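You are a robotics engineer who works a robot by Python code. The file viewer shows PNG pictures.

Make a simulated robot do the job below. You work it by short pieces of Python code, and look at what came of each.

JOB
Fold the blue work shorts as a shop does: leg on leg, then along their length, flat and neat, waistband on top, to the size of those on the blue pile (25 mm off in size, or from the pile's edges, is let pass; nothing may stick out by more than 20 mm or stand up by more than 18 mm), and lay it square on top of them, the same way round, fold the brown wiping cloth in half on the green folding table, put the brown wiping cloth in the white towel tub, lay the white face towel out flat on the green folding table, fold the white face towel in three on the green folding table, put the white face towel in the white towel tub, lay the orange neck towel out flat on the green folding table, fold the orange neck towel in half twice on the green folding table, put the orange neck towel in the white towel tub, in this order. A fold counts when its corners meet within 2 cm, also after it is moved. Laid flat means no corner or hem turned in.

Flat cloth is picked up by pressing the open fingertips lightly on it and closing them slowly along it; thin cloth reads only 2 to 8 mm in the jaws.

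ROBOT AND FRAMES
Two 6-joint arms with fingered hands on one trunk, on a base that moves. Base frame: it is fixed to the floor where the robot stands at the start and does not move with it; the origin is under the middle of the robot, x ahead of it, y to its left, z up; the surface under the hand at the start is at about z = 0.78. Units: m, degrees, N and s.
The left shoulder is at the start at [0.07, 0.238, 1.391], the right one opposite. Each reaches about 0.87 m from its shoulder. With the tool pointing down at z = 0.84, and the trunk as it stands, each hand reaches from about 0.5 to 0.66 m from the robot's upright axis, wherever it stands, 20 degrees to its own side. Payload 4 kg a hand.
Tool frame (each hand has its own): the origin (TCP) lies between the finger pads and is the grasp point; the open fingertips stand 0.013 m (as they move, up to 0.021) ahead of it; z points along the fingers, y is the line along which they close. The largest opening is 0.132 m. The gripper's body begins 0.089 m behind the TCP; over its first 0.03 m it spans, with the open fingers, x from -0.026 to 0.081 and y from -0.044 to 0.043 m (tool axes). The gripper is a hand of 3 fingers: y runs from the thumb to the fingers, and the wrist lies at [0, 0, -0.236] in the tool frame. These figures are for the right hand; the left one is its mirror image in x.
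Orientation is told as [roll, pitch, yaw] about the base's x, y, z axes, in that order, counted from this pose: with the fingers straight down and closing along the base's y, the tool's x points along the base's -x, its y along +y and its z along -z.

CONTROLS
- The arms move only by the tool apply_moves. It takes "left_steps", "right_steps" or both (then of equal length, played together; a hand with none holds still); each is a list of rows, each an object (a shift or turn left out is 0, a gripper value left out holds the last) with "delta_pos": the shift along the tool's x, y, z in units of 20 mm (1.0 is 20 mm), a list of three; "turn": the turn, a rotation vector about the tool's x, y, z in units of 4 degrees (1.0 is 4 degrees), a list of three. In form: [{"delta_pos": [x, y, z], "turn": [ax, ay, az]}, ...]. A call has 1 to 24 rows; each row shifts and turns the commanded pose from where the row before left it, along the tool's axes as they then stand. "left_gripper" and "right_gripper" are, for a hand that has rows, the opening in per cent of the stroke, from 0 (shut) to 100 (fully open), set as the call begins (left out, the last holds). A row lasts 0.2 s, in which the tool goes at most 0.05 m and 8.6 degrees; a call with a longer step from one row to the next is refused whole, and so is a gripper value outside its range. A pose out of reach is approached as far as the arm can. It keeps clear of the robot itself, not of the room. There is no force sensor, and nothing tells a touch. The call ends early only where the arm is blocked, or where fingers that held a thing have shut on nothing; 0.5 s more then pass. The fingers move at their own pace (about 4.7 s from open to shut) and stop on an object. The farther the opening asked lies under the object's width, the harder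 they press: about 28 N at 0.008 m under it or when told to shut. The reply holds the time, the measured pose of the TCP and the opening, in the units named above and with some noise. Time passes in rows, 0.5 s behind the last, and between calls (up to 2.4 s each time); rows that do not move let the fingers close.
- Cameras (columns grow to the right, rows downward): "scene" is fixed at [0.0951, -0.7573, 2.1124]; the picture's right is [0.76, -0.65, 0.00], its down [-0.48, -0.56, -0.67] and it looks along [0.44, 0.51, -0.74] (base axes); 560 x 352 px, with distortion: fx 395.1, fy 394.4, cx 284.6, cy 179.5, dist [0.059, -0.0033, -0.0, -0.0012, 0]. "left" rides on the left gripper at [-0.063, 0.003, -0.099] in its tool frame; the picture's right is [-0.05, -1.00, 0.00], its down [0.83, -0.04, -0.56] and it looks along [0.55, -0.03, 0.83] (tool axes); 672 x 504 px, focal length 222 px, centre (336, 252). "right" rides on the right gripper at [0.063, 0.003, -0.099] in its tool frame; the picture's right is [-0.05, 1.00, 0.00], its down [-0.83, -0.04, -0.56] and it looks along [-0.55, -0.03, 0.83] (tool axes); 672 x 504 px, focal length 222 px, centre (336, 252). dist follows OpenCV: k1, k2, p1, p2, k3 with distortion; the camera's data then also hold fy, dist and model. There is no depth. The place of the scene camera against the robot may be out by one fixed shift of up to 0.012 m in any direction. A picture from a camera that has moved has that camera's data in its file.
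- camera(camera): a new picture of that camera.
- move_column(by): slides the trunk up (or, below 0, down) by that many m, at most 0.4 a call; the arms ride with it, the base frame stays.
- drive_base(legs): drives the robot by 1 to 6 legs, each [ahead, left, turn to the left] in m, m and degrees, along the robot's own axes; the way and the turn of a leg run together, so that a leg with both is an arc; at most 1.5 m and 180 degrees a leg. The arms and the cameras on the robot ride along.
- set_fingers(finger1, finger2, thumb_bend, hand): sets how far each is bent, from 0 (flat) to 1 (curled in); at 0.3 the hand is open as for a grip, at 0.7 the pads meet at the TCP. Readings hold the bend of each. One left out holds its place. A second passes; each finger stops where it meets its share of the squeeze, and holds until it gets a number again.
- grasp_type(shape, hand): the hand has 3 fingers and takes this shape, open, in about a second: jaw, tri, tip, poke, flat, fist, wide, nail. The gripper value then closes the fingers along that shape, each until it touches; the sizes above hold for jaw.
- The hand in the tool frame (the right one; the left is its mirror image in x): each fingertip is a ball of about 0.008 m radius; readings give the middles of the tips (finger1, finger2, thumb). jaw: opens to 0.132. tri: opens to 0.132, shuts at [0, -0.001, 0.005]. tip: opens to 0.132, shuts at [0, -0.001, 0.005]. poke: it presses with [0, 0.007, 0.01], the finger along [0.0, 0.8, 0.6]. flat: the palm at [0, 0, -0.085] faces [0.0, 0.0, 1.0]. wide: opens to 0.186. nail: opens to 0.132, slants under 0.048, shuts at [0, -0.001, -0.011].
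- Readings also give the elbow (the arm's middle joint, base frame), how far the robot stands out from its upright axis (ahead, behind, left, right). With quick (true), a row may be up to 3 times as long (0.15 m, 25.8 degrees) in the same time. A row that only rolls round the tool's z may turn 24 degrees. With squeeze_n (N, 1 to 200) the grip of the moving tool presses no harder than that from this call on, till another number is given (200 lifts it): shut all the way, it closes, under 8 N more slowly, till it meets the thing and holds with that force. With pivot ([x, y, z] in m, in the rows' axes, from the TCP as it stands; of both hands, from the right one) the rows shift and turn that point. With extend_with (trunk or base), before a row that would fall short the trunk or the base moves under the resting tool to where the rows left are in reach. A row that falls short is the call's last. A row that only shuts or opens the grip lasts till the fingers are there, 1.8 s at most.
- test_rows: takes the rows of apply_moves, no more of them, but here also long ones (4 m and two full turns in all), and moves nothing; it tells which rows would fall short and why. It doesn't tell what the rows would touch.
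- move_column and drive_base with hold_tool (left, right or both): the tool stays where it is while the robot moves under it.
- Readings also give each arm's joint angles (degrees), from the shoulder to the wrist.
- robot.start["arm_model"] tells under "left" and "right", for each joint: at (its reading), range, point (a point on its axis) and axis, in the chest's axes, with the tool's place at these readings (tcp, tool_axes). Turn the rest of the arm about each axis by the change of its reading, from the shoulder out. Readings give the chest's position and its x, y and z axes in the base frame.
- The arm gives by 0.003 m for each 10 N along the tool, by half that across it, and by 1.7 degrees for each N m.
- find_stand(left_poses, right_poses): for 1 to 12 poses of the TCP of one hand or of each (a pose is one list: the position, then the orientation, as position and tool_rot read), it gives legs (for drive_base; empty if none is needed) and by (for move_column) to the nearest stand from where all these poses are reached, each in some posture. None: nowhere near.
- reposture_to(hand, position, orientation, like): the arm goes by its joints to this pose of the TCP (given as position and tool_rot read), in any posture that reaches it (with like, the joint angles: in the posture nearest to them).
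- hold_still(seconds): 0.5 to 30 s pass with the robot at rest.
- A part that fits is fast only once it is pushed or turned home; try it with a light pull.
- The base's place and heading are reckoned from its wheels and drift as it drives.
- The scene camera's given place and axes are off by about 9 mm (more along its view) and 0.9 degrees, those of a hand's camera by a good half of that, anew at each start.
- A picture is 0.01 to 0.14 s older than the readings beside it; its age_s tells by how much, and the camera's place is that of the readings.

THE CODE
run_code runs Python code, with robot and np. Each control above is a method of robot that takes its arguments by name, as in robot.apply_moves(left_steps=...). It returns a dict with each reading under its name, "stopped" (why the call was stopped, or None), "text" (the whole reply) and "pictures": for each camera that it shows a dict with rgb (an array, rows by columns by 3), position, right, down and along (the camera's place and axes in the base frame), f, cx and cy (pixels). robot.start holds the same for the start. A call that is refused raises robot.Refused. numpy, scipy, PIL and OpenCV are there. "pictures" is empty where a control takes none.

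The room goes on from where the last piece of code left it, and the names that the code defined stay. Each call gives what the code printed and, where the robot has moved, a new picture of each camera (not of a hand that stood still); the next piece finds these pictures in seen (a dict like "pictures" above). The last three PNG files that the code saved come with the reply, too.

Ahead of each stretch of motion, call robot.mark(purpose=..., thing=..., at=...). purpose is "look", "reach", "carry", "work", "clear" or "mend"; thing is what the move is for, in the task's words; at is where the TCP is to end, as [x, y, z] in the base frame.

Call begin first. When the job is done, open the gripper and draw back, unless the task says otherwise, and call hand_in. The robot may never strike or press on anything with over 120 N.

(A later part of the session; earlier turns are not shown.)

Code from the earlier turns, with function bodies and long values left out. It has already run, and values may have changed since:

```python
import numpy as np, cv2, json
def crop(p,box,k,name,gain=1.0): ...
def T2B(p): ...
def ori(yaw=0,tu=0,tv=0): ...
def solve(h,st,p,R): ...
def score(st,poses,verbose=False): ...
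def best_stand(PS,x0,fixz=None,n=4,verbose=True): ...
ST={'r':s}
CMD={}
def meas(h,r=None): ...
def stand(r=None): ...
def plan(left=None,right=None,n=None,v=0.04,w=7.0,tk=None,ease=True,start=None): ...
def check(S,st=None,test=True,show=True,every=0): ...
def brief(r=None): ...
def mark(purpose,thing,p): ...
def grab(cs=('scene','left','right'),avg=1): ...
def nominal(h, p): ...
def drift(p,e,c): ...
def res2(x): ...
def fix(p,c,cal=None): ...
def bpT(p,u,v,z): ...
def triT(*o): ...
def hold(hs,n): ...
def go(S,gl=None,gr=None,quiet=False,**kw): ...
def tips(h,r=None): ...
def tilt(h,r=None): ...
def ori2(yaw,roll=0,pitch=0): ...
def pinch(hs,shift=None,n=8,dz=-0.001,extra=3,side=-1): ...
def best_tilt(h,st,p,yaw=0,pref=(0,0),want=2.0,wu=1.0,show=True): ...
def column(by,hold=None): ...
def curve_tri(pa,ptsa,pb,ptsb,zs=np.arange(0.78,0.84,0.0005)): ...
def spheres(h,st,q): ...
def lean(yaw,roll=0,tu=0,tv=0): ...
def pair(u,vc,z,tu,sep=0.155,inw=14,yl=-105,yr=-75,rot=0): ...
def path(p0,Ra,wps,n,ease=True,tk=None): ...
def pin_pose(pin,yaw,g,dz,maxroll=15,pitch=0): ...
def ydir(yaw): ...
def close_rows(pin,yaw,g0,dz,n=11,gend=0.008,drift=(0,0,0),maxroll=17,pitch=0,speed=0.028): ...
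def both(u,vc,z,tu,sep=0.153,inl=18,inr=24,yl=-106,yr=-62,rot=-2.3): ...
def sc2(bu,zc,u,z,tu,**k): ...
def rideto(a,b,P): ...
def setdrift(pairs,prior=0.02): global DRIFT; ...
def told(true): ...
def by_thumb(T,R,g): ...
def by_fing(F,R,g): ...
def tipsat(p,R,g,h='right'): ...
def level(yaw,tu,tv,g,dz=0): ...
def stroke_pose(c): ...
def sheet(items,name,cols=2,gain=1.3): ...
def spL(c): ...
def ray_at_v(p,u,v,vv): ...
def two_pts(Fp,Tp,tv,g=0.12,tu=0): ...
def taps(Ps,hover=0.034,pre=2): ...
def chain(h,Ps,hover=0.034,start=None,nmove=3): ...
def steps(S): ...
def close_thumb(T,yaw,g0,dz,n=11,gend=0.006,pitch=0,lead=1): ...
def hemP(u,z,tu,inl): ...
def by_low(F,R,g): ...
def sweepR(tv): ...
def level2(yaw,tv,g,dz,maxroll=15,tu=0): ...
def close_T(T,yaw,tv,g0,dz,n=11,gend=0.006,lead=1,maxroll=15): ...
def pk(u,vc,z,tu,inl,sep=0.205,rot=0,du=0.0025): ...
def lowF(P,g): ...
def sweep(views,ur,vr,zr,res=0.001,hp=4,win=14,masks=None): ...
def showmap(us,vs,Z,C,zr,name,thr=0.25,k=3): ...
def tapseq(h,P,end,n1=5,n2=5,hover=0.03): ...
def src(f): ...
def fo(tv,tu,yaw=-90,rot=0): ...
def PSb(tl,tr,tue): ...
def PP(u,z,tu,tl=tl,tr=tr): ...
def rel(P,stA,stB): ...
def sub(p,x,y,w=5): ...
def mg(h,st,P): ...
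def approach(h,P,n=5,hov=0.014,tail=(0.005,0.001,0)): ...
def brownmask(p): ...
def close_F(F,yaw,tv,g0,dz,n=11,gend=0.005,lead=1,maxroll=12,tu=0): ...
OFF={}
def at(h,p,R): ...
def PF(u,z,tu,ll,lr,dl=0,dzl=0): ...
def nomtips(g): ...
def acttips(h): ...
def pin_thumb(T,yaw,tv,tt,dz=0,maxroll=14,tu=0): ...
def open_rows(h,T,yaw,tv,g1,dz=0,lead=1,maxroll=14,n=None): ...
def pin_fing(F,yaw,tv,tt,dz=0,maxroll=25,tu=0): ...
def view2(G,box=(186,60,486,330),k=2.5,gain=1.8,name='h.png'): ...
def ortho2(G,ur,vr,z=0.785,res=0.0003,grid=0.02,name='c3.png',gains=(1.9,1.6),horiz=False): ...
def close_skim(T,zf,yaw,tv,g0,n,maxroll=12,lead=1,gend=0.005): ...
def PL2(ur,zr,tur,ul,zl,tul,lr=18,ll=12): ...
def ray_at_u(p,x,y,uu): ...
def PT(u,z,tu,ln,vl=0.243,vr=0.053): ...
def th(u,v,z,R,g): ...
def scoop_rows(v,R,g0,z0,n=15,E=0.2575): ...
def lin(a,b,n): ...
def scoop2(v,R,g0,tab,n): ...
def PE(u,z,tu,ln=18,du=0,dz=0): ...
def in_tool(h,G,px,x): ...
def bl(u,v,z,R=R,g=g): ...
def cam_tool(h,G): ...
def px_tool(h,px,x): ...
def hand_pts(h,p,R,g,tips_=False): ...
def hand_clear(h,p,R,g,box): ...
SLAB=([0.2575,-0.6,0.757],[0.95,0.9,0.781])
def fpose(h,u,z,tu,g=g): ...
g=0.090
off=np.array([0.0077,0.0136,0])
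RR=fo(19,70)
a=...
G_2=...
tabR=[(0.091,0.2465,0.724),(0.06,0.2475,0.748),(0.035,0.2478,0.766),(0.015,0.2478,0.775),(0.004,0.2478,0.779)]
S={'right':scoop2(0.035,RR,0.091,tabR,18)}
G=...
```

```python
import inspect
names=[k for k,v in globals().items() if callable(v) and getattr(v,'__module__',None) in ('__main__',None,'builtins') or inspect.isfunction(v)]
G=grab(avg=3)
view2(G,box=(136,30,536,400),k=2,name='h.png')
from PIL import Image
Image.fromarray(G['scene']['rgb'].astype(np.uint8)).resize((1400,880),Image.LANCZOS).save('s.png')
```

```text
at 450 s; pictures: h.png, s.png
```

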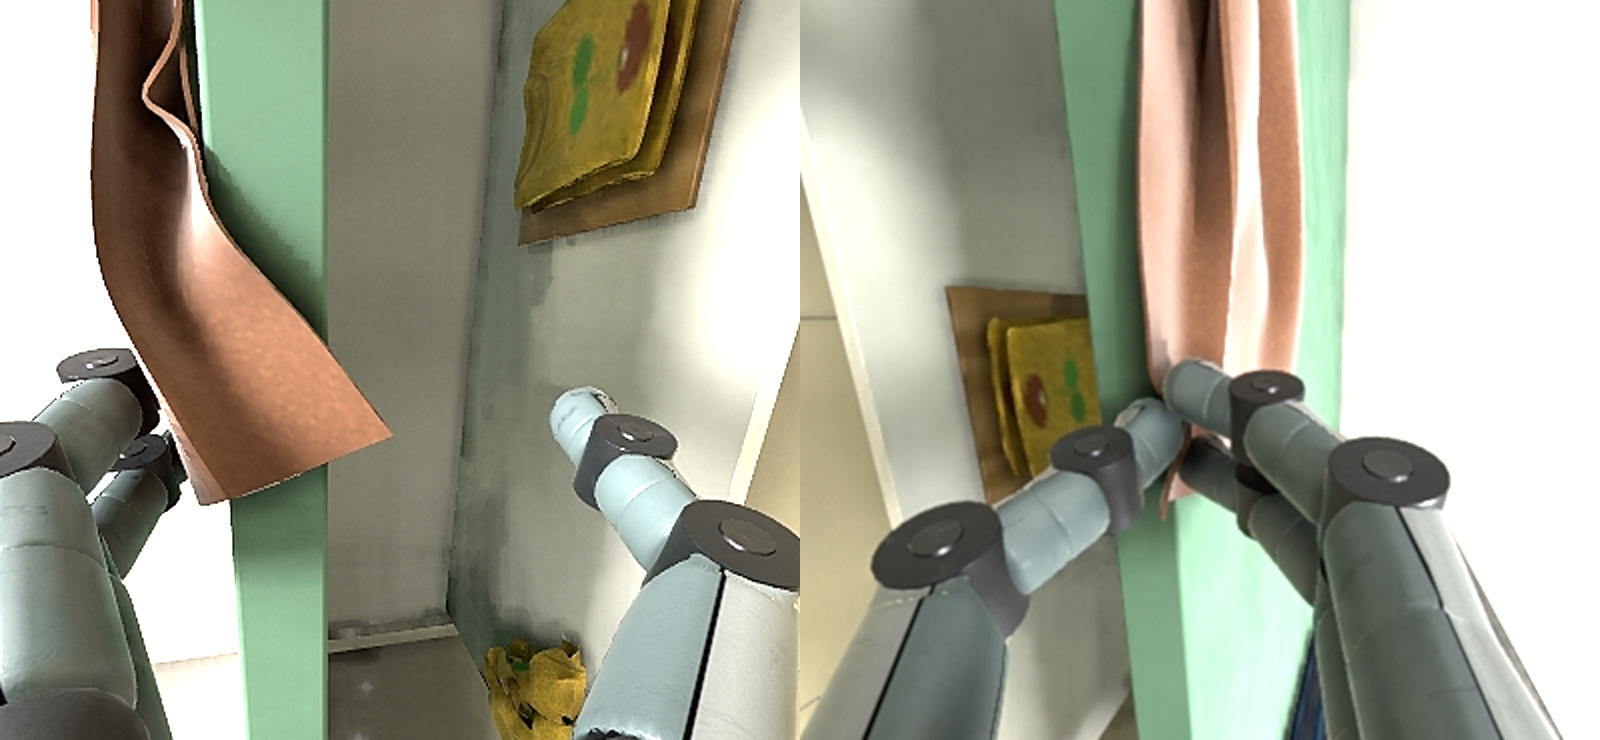

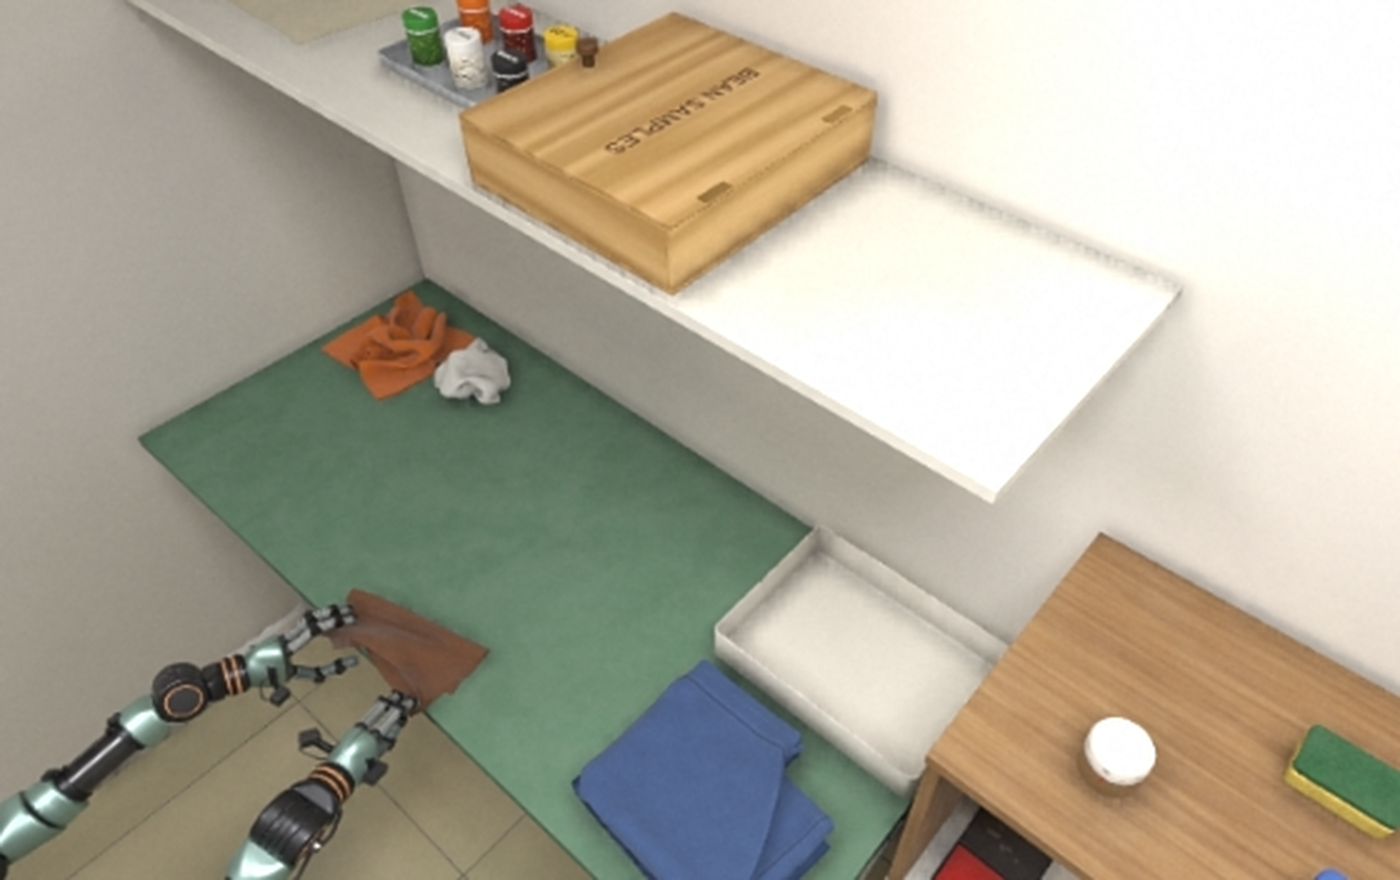

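```python
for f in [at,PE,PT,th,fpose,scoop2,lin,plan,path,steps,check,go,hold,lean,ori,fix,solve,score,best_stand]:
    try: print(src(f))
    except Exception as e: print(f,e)
print(tips('left'),tips('right'))
print(CMD)
```

```text
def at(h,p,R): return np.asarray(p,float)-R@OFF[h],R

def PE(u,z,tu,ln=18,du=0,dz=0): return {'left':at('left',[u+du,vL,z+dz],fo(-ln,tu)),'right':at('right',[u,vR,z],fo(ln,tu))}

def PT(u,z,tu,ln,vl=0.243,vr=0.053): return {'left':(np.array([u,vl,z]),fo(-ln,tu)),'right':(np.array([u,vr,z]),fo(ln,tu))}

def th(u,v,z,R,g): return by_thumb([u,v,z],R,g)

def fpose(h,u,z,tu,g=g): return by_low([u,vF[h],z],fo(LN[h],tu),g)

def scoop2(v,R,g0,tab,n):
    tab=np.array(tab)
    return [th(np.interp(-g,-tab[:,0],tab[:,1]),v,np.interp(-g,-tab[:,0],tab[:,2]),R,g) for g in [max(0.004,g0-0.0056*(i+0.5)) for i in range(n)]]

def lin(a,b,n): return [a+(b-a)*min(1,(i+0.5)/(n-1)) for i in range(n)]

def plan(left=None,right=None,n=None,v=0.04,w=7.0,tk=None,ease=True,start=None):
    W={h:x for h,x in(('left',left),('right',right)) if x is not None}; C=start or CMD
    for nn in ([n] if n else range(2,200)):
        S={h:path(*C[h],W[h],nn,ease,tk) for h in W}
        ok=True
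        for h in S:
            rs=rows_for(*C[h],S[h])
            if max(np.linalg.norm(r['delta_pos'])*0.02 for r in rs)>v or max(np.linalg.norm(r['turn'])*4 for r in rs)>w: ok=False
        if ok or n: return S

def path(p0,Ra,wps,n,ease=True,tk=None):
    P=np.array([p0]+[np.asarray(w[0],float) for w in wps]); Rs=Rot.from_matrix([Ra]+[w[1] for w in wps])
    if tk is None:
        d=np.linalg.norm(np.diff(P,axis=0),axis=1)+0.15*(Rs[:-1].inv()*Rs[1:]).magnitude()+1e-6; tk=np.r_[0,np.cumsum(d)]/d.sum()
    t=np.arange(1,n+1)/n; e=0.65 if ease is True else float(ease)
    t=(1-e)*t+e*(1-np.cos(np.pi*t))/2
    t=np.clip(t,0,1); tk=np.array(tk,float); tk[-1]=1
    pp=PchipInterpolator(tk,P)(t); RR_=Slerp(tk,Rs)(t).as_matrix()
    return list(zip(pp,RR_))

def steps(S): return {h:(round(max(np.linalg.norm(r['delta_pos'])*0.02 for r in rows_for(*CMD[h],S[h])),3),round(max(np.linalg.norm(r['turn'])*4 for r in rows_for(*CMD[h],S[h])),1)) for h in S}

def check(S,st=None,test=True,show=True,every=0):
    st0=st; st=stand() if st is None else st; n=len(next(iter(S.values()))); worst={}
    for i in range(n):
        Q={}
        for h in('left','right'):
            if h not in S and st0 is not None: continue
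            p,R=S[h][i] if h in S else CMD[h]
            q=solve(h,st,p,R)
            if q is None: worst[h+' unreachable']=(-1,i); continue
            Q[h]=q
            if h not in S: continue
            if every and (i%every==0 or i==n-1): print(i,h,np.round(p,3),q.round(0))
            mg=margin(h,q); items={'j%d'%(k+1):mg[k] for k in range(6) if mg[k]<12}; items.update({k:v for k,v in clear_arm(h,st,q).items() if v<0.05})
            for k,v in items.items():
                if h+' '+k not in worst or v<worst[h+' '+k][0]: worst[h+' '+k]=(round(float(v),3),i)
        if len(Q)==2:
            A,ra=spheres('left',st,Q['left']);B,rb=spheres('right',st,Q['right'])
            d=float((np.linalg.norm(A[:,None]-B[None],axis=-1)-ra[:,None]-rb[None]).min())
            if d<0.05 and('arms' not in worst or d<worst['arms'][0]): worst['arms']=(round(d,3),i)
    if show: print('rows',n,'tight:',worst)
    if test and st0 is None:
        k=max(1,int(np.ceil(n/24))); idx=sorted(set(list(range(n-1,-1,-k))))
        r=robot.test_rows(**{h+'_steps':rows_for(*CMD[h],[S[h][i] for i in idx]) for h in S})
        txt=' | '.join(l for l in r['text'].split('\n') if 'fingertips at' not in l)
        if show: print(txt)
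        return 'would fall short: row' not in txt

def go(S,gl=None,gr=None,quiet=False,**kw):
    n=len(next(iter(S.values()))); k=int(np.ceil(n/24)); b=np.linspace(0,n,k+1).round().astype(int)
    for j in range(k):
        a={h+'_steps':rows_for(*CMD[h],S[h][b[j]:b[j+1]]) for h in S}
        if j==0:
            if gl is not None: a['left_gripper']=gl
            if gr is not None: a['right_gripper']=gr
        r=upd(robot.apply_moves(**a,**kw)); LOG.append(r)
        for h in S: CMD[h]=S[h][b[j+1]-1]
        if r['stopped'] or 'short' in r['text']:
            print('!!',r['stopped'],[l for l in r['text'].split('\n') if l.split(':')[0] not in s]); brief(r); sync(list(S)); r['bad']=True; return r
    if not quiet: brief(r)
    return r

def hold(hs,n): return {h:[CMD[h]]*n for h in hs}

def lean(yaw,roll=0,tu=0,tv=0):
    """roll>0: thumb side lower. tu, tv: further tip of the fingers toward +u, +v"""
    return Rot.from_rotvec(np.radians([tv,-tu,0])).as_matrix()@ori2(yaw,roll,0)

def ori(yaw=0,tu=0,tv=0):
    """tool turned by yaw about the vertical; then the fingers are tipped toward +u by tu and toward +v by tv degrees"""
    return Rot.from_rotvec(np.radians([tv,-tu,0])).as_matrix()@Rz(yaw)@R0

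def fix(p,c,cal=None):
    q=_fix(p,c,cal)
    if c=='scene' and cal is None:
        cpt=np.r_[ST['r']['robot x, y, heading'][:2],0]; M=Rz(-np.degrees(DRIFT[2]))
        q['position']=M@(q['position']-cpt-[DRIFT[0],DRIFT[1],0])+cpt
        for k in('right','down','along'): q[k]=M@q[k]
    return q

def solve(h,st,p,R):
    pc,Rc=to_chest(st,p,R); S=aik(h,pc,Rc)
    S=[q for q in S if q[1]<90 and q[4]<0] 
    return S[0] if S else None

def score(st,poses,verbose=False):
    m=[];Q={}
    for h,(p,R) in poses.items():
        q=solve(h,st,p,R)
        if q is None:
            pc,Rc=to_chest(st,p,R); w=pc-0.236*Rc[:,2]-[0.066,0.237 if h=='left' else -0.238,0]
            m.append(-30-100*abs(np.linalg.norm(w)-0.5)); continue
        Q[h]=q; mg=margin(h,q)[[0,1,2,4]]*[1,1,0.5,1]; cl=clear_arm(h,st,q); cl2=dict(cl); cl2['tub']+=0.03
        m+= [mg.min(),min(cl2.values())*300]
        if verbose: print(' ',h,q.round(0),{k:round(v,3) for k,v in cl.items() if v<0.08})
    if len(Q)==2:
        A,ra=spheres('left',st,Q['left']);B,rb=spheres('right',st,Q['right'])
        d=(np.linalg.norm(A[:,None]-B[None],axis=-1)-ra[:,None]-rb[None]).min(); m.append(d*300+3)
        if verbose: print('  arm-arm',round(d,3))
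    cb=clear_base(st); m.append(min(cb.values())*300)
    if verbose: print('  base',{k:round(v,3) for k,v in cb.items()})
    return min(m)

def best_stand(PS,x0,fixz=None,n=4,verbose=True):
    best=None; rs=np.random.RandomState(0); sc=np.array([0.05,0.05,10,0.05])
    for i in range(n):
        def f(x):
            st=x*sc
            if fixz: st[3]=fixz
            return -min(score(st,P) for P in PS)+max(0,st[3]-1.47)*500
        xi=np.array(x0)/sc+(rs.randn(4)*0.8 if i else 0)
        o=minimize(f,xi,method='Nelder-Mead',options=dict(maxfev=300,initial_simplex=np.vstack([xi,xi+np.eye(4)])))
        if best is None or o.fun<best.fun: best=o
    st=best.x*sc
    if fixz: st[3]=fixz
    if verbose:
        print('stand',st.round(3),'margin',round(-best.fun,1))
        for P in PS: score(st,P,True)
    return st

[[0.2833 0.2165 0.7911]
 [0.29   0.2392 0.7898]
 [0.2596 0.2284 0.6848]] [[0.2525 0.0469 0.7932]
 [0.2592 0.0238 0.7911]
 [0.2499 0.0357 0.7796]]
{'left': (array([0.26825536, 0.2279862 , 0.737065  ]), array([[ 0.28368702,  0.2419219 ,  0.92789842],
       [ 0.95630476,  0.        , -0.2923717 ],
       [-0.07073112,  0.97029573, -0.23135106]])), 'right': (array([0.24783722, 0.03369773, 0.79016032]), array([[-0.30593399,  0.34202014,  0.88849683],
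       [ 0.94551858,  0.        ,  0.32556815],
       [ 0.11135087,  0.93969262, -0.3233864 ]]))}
at 450 s; pictures: none, as the robot has not moved
```

```python
RL=fo(-19,70)
tab=[(0.092,0.256,0.692),(0.06,0.2485,0.722),(0.04,0.2475,0.743),(0.03,0.247,0.753),(0.018,0.241,0.762),(0.004,0.233,0.769)]
SC=scoop2(0.219,RL,0.092,tab,17)
P0=th(0.256,0.219,0.692,RL,0.092)
pre=path(*CMD['left'],[P0],2,0.3)
for i,(p,R) in enumerate(pre+SC):
    g=0.092 if i<2 else max(0.004,0.092-0.0056*(i-2+0.5))
    t=tipsat(p,R,g); print(i,round(g,3),t.round(4).tolist(),round(hand_clear('left',p,R,g,SLAB),4))
check({'left':pre+SC})
st=stand()
for zc in(1.0,1.05,1.1,1.15):
    s_=np.r_[st[:3],zc]
    print(zc,[ (u,z,tu,mg('right',s_,PE(u,z,tu)['right'])) for u,z,tu in[(0.235,1.02,60),(0.235,1.02,72),(0.235,0.95,60),(0.362,0.925,72),(0.362,0.86,72),(0.255,0.805,60),(0.255,0.78,65)]])
```

```text
0 0.092 [[0.2934, 0.234, 0.7895], [0.2863, 0.2112, 0.7916], [0.2574, 0.2229, 0.6876]] 0.0062
1 0.092 [[0.2975, 0.23, 0.7918], [0.2902, 0.2073, 0.7945], [0.256, 0.219, 0.692]] 0.0093
2 0.089 [[0.2959, 0.23, 0.7918], [0.2885, 0.2073, 0.7945], [0.2553, 0.219, 0.6946]] 0.0097
3 0.084 [[0.2927, 0.23, 0.7918], [0.2853, 0.2073, 0.7945], [0.254, 0.219, 0.6999]] 0.0104
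4 0.078 [[0.2894, 0.23, 0.7918], [0.2821, 0.2073, 0.7945], [0.2527, 0.219, 0.7051]] 0.0111
5 0.072 [[0.2862, 0.23, 0.7918], [0.2789, 0.2073, 0.7945], [0.2514, 0.219, 0.7104]] 0.0117
6 0.067 [[0.283, 0.23, 0.7918], [0.2756, 0.2073, 0.7944], [0.2501, 0.219, 0.7156]] 0.0123
7 0.061 [[0.2797, 0.23, 0.7918], [0.2724, 0.2073, 0.7944], [0.2488, 0.219, 0.7209]] 0.0128
8 0.056 [[0.2773, 0.23, 0.7922], [0.27, 0.2073, 0.7949], [0.2483, 0.219, 0.7266]] 0.0137
9 0.05 [[0.2751, 0.23, 0.7929], [0.2678, 0.2073, 0.7955], [0.248, 0.219, 0.7325]] 0.0146
10 0.044 [[0.2729, 0.23, 0.7935], [0.2656, 0.2073, 0.7962], [0.2477, 0.219, 0.7384]] 0.0156
11 0.039 [[0.2707, 0.23, 0.794], [0.2634, 0.2073, 0.7967], [0.2474, 0.219, 0.7442]] 0.0165
12 0.033 [[0.2685, 0.23, 0.7944], [0.2612, 0.2073, 0.797], [0.2472, 0.219, 0.7498]] 0.0168
13 0.028 [[0.2653, 0.23, 0.7941], [0.2579, 0.2073, 0.7968], [0.2458, 0.219, 0.7548]] 0.0172
14 0.022 [[0.2606, 0.23, 0.793], [0.2532, 0.2073, 0.7957], [0.243, 0.219, 0.759]] 0.017
15 0.016 [[0.2557, 0.23, 0.7916], [0.2484, 0.2073, 0.7943], [0.2401, 0.219, 0.7628]] 0.0173
16 0.011 [[0.2506, 0.23, 0.7891], [0.2433, 0.2073, 0.7918], [0.2369, 0.219, 0.7656]] 0.0179
17 0.005 [[0.2455, 0.23, 0.7867], [0.2382, 0.2073, 0.7893], [0.2337, 0.219, 0.7684]] 0.0195
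18 0.004 [[0.2444, 0.23, 0.7861], [0.2371, 0.2073, 0.7888], [0.233, 0.219, 0.769]] 0.02
rows 19 tight: {'left j2': (1.011, 18)}
every row is in reach
1.0 [(0.235, 1.02, 60, ([11.0, 60.0, 28.0], 0.299)), (0.235, 1.02, 72, ([8.0, 52.0, 39.0], 0.279)), (0.235, 0.95, 60, ([9.0, 56.0, 33.0], 0.253)), (0.362, 0.925, 72, ([14.0, 37.0, 71.0], 0.158)), (0.362, 0.86, 72, ([13.0, 35.0, 77.0], 0.095)), (0.255, 0.805, 60, ([6.0, 62.0, 52.0], 0.129)), (0.255, 0.78, 65, ([5.0, 62.0, 61.0], 0.113))]
1.05 [(0.235, 1.02, 60, ([9.0, 57.0, 31.0], 0.293)), (0.235, 1.02, 72, ([6.0, 50.0, 44.0], 0.271)), (0.235, 0.95, 60, ([7.0, 55.0, 38.0], 0.253)), (0.362, 0.925, 72, ([14.0, 36.0, 76.0], 0.158)), (0.362, 0.86, 72, ([13.0, 30.0, 84.0], 0.095)), (0.255, 0.805, 60, ([6.0, 65.0, 59.0], 0.129)), (0.255, 0.78, 65, ([5.0, 64.0, 68.0], 0.113))]
1.1 [(0.235, 1.02, 60, ([8.0, 55.0, 36.0], 0.287)), (0.235, 1.02, 72, ([4.0, 49.0, 49.0], 0.264)), (0.235, 0.95, 60, ([6.0, 55.0, 44.0], 0.253)), (0.362, 0.925, 72, ([13.0, 32.0, 82.0], 0.158)), (0.362, 0.86, 72, ([13.0, 22.0, 91.0], 0.095)), (0.255, 0.805, 60, ([5.0, 60.0, 66.0], 0.128)), (0.255, 0.78, 65, ([5.0, 58.0, 76.0], 0.113))]
1.15 [(0.235, 1.02, 60, ([6.0, 55.0, 41.0], 0.28)), (0.235, 1.02, 72, ([3.0, 50.0, 55.0], 0.256)), (0.235, 0.95, 60, ([5.0, 57.0, 50.0], 0.253)), (0.362, 0.925, 72, ([13.0, 25.0, 89.0], 0.158)), (0.362, 0.86, 72, ([15.0, 1.0, 102.0], 0.095)), (0.255, 0.805, 60, ([6.0, 53.0, 73.0], 0.128)), (0.255, 0.78, 65, ([5.0, 49.0, 84.0], 0.113))]
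at 450 s; pictures: scene
```

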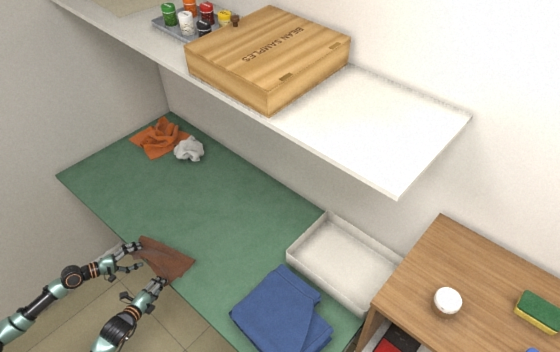

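```python
RL=fo(-21,70)
tab=[(0.092,0.256,0.698),(0.06,0.2485,0.727),(0.04,0.2475,0.746),(0.03,0.247,0.755),(0.018,0.241,0.763),(0.004,0.234,0.770)]
SC=scoop2(0.219,RL,0.092,tab,17)
P0=th(0.256,0.219,0.698,RL,0.092)
pre=[(CMD['left'][0]+[0,0,0.006],CMD['left'][1]),P0]
check({'left':pre+SC})
mark('mend','brown wiping cloth',SC[-1][0])
go({'left':pre},quiet=True)
go({'left':SC+[SC[-1]]*2},gl=0)
G=grab(avg=2); view2(G,box=(186,60,486,330),k=2.5)
print(tips('left'))
```

```text
rows 19 tight: {'left j2': (2.531, 18)}
every row is in reach
left at [0.2345 0.2214 0.7796] off cmd mm [ 0.4  1.  -1.5] gap 0.0 bend [0.74, 0.7, 0.7] q [30.0, -10.9, 0.0, 86.2, 17.2, -49.4, -18.8]
right at [0.2483 0.0332 0.79  ] off cmd mm [ 0.4 -0.5 -0.2] gap 0.0 bend [0.73, 0.72, 0.7] q [32.4, -8.5, 0.0, 85.3, 15.2, -50.2, -15.0]
stand [-0.523  0.134  0.4    1.001] clock 455.5 stopped None
[[0.2333 0.209  0.778 ]
 [0.2465 0.2306 0.7812]
 [0.2368 0.2194 0.7731]]
at 456 s; pictures: scene, left, h.png
```

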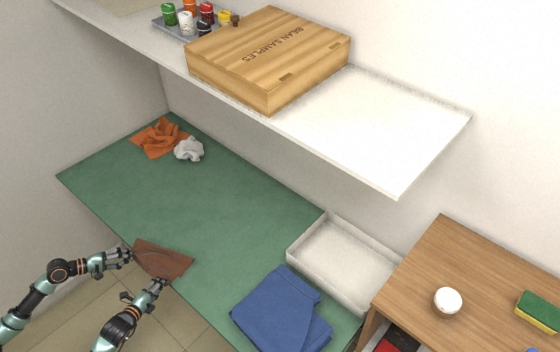

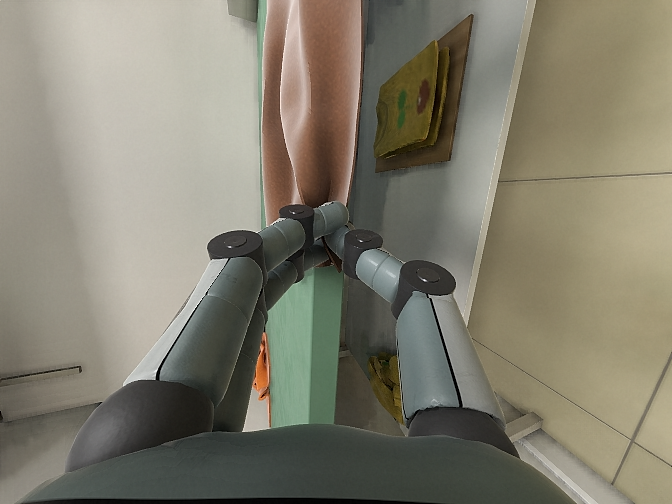

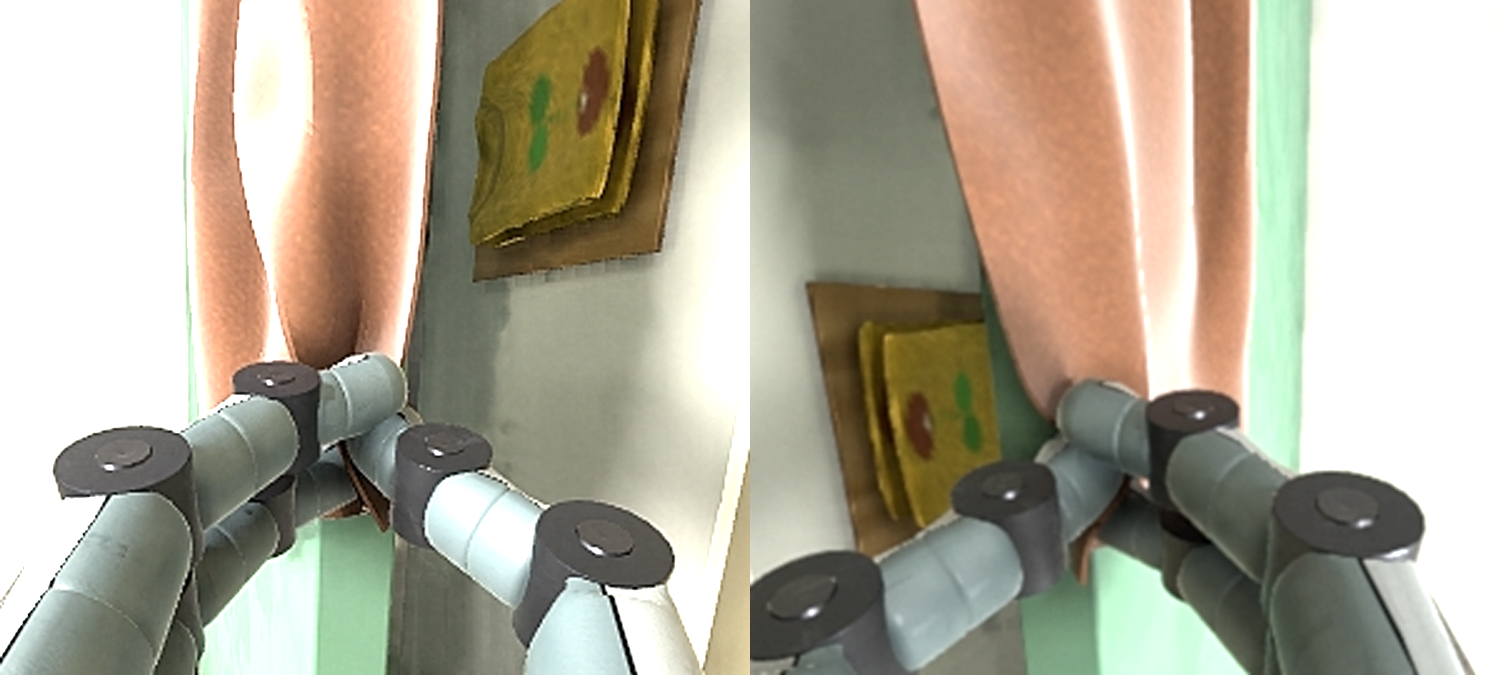

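```python
def refreshOFF():
    for h in('left','right'):
        t=np.array(ST['r'][h+'_fingertips']); OFF[h]=(t[:2].mean(0)+t[2])/2
refreshOFF(); print(OFF)
def pinchpos(h): p,R=meas(h); return (p+R@OFF[h]).round(4)
print(pinchpos('left'),pinchpos('right'))
vL,vR=0.223,0.036
def W(*Ps): return {h:[P[h] for P in Ps] for h in('left','right')}
S=plan(**W(PE(0.243,0.86,66,20),PE(0.235,1.015,62,19)),v=0.03)
check(S); print(steps(S))
mark('mend','brown wiping cloth',S['right'][-1][0])
go(S)
G=grab(avg=2)
sheet([G['left']['rgb'],G['right']['rgb']],'h.png',gain=1.3)
crop(G['scene'],(60,170,240,330),5,'s.png',1.3)
```

```text
{'left': array([-0.      , -0.001725,  0.00505 ]), 'right': array([ 0.0003  , -0.002325,  0.00405 ])}
[0.2384 0.2196 0.7764] [0.2509 0.0348 0.7865]
rows 11 tight: {'left j2': (2.723, 0), 'right j2': (5.206, 0)}
every row is in reach
{'left': (np.float64(0.03), np.float64(1.3)), 'right': (np.float64(0.029), np.float64(1.3))}
left at [0.2312 0.2253 1.0172] off cmd mm [-0.4  0.6 -1.6] gap 0.0 bend [0.74, 0.7, 0.7] q [60.9, -11.5, 0.0, 86.4, 7.9, -85.0, -1.5]
right at [0.2341 0.0337 1.0182] off cmd mm [ 1.3 -0.7 -0.6] gap 0.0 bend [0.73, 0.72, 0.7] q [61.1, -8.7, 0.0, 86.7, 10.0, -85.7, -0.4]
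stand [-0.523  0.134  0.4    1.001] clock 458.4 stopped None
at 459 s; pictures: scene, right, left, h.png, s.png
```

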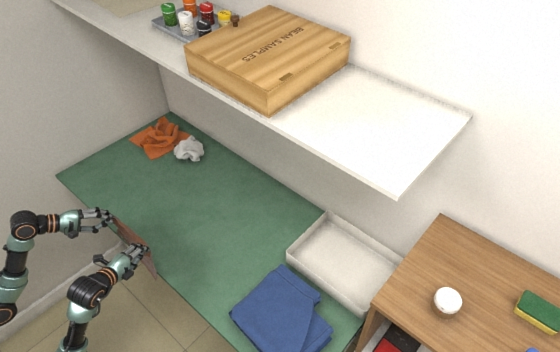

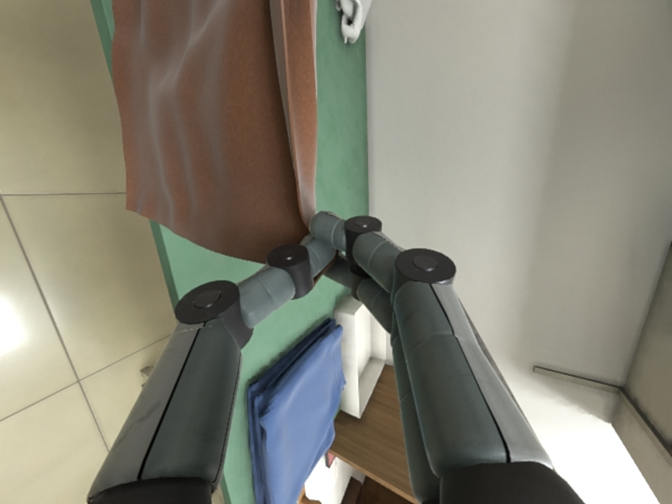

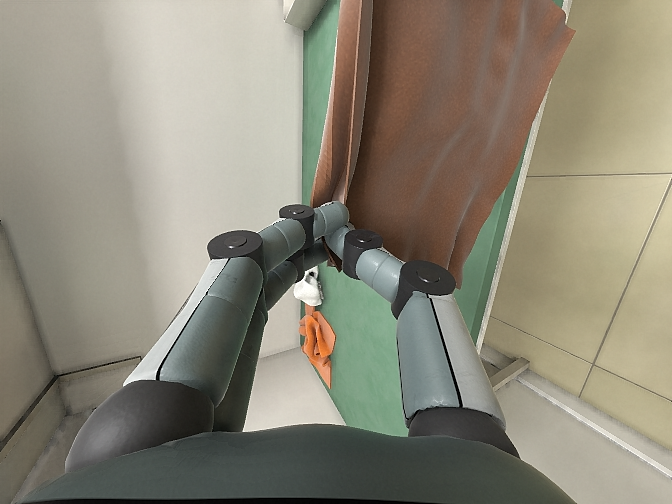

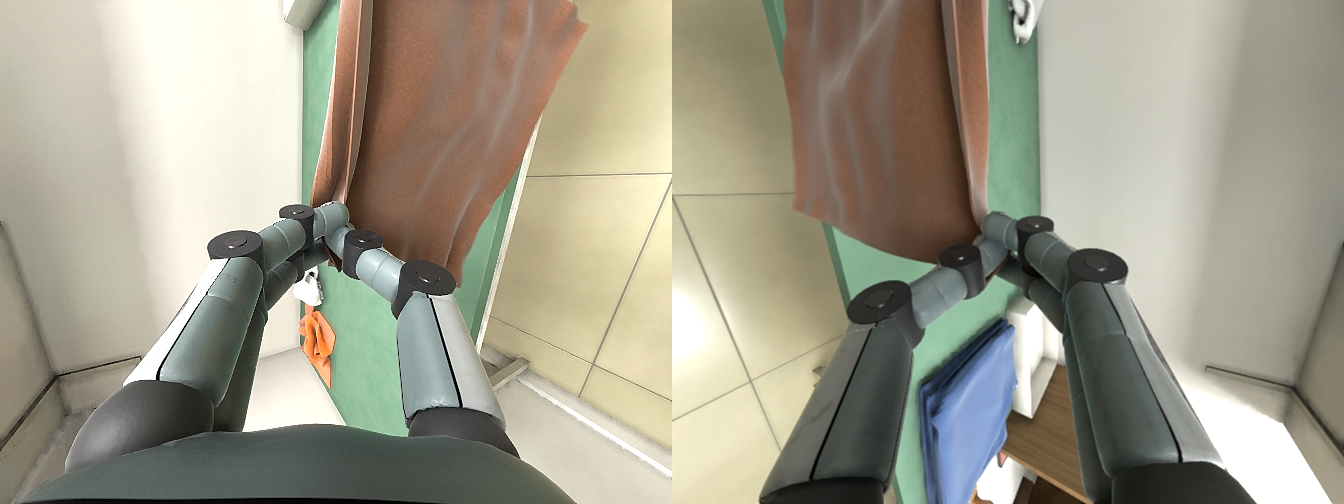

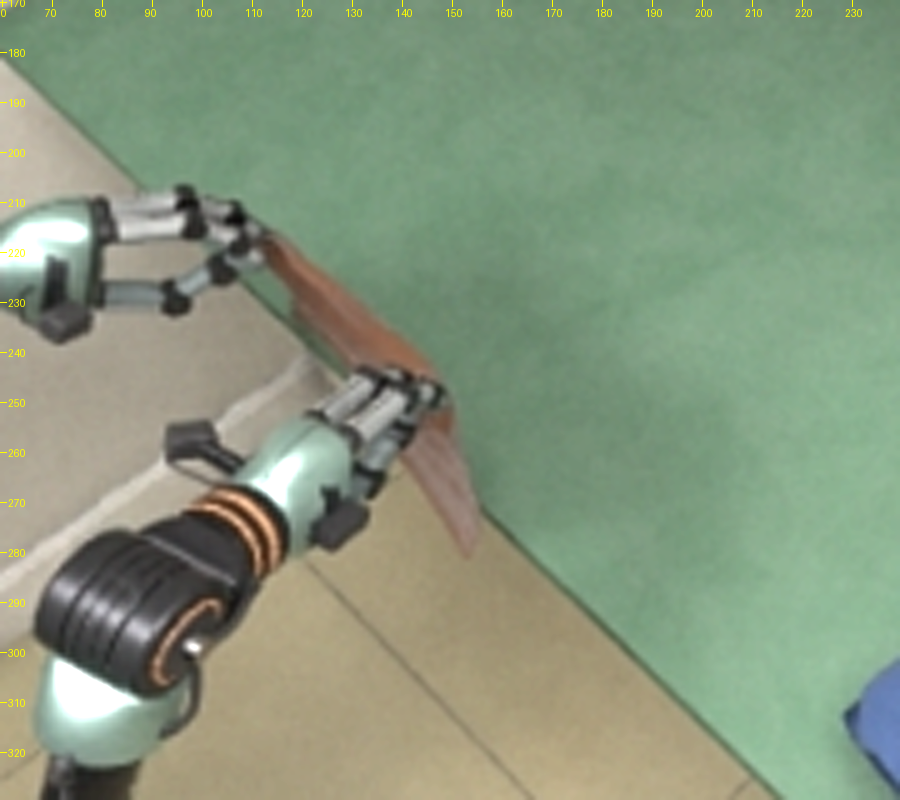

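```python
print('R corner',triT((G['right'],126.5,209),(G['left'],576,30)))
off=np.array([0.0077,0.0136,0])
sc=dict(G['scene']); sc['position']=sc['position']+T2B(off)
print('R corner w scene',triT((G['right'],126.5,209),(sc,153,281)))
print('L corner w scene',triT((G['left'],461,289),(sc,118,231)))
for z in(0.79,0.80,0.81,0.82): print(z,bpT(G['left'],461,289,z).round(4),bpT(G['right'],126.5,209,z).round(4))
crop(G['left'],(290,150,530,330),5,'a.png',1.6); crop(G['right'],(100,150,380,330),4,'b.png',1.6)
```

```text
R corner (array([0.233 , 0.0607, 0.7893]), array([0.0014, 0.0014]))
R corner w scene (array([0.2276, 0.0599, 0.7916]), array([0.0031, 0.0031]))
L corner w scene (array([0.2558, 0.2974, 0.8476]), array([0.0042, 0.0042]))
0.79 [0.2837 0.318  0.79  ] [0.2314 0.0605 0.79  ]
0.8 [0.2781 0.3139 0.8   ] [0.2281 0.0606 0.8   ]
0.81 [0.2726 0.3098 0.81  ] [0.2249 0.0607 0.81  ]
0.82 [0.2671 0.3056 0.82  ] [0.2217 0.0607 0.82  ]
at 459 s; pictures: a.png, b.png
```

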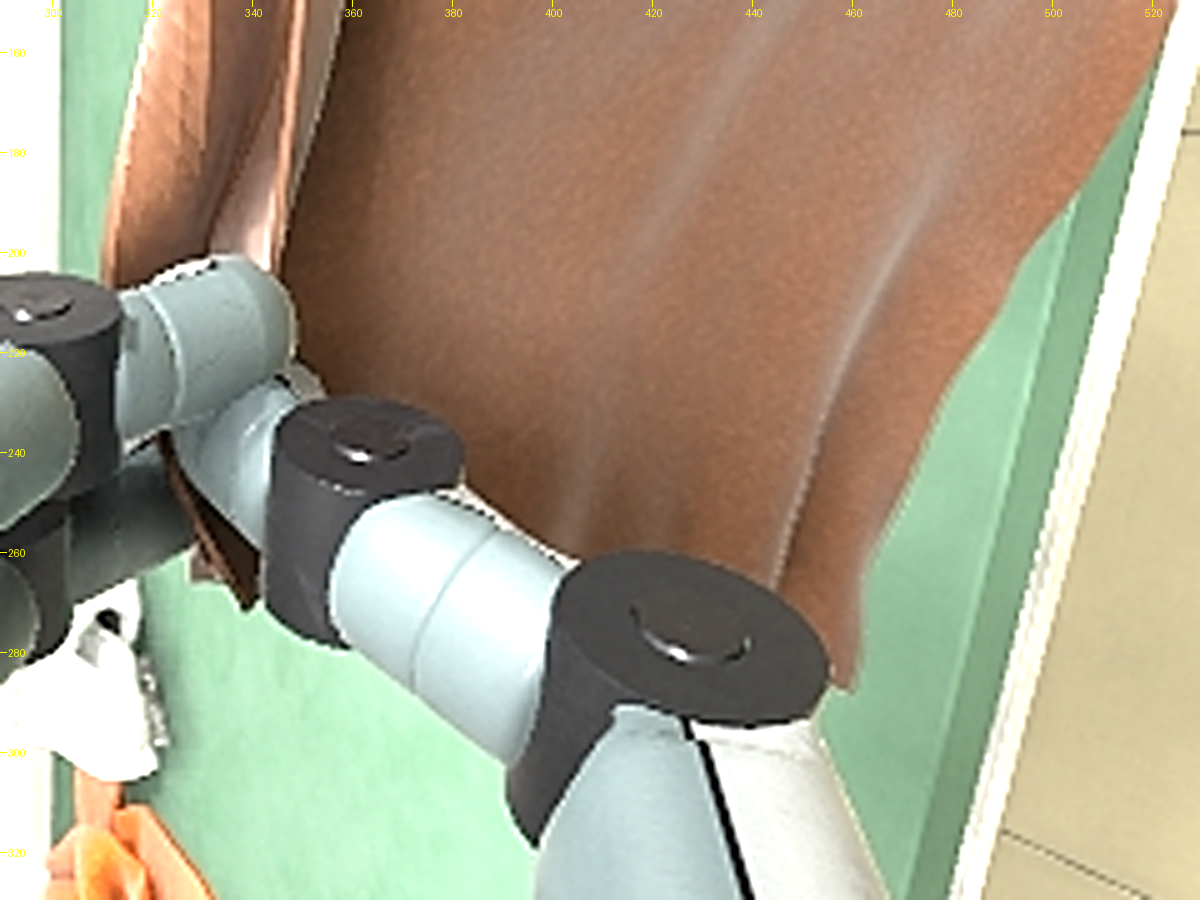

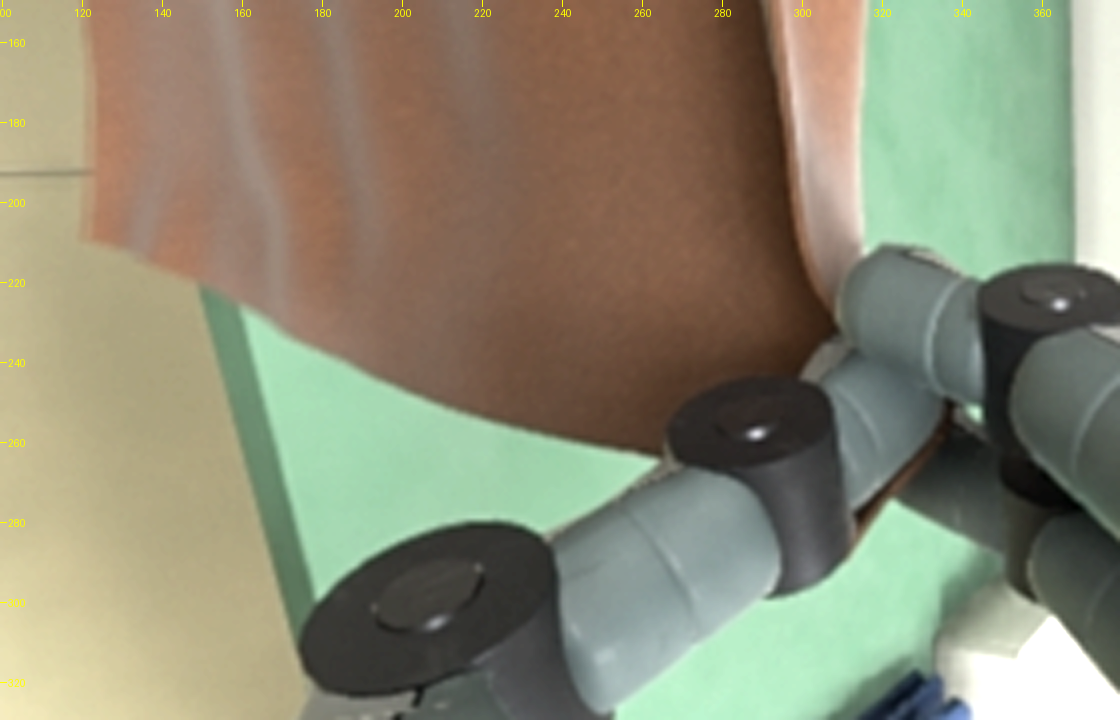

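```python
G=grab(avg=1)
crop(G['left'],(280,0,620,330),3.5,'a.png',1.5); crop(G['right'],(80,0,400,330),3.5,'b.png',1.5); crop(G['scene'],(90,195,180,295),9,'s.png',1.5)
```

```text
at 461 s; pictures: a.png, b.png, s.png
```

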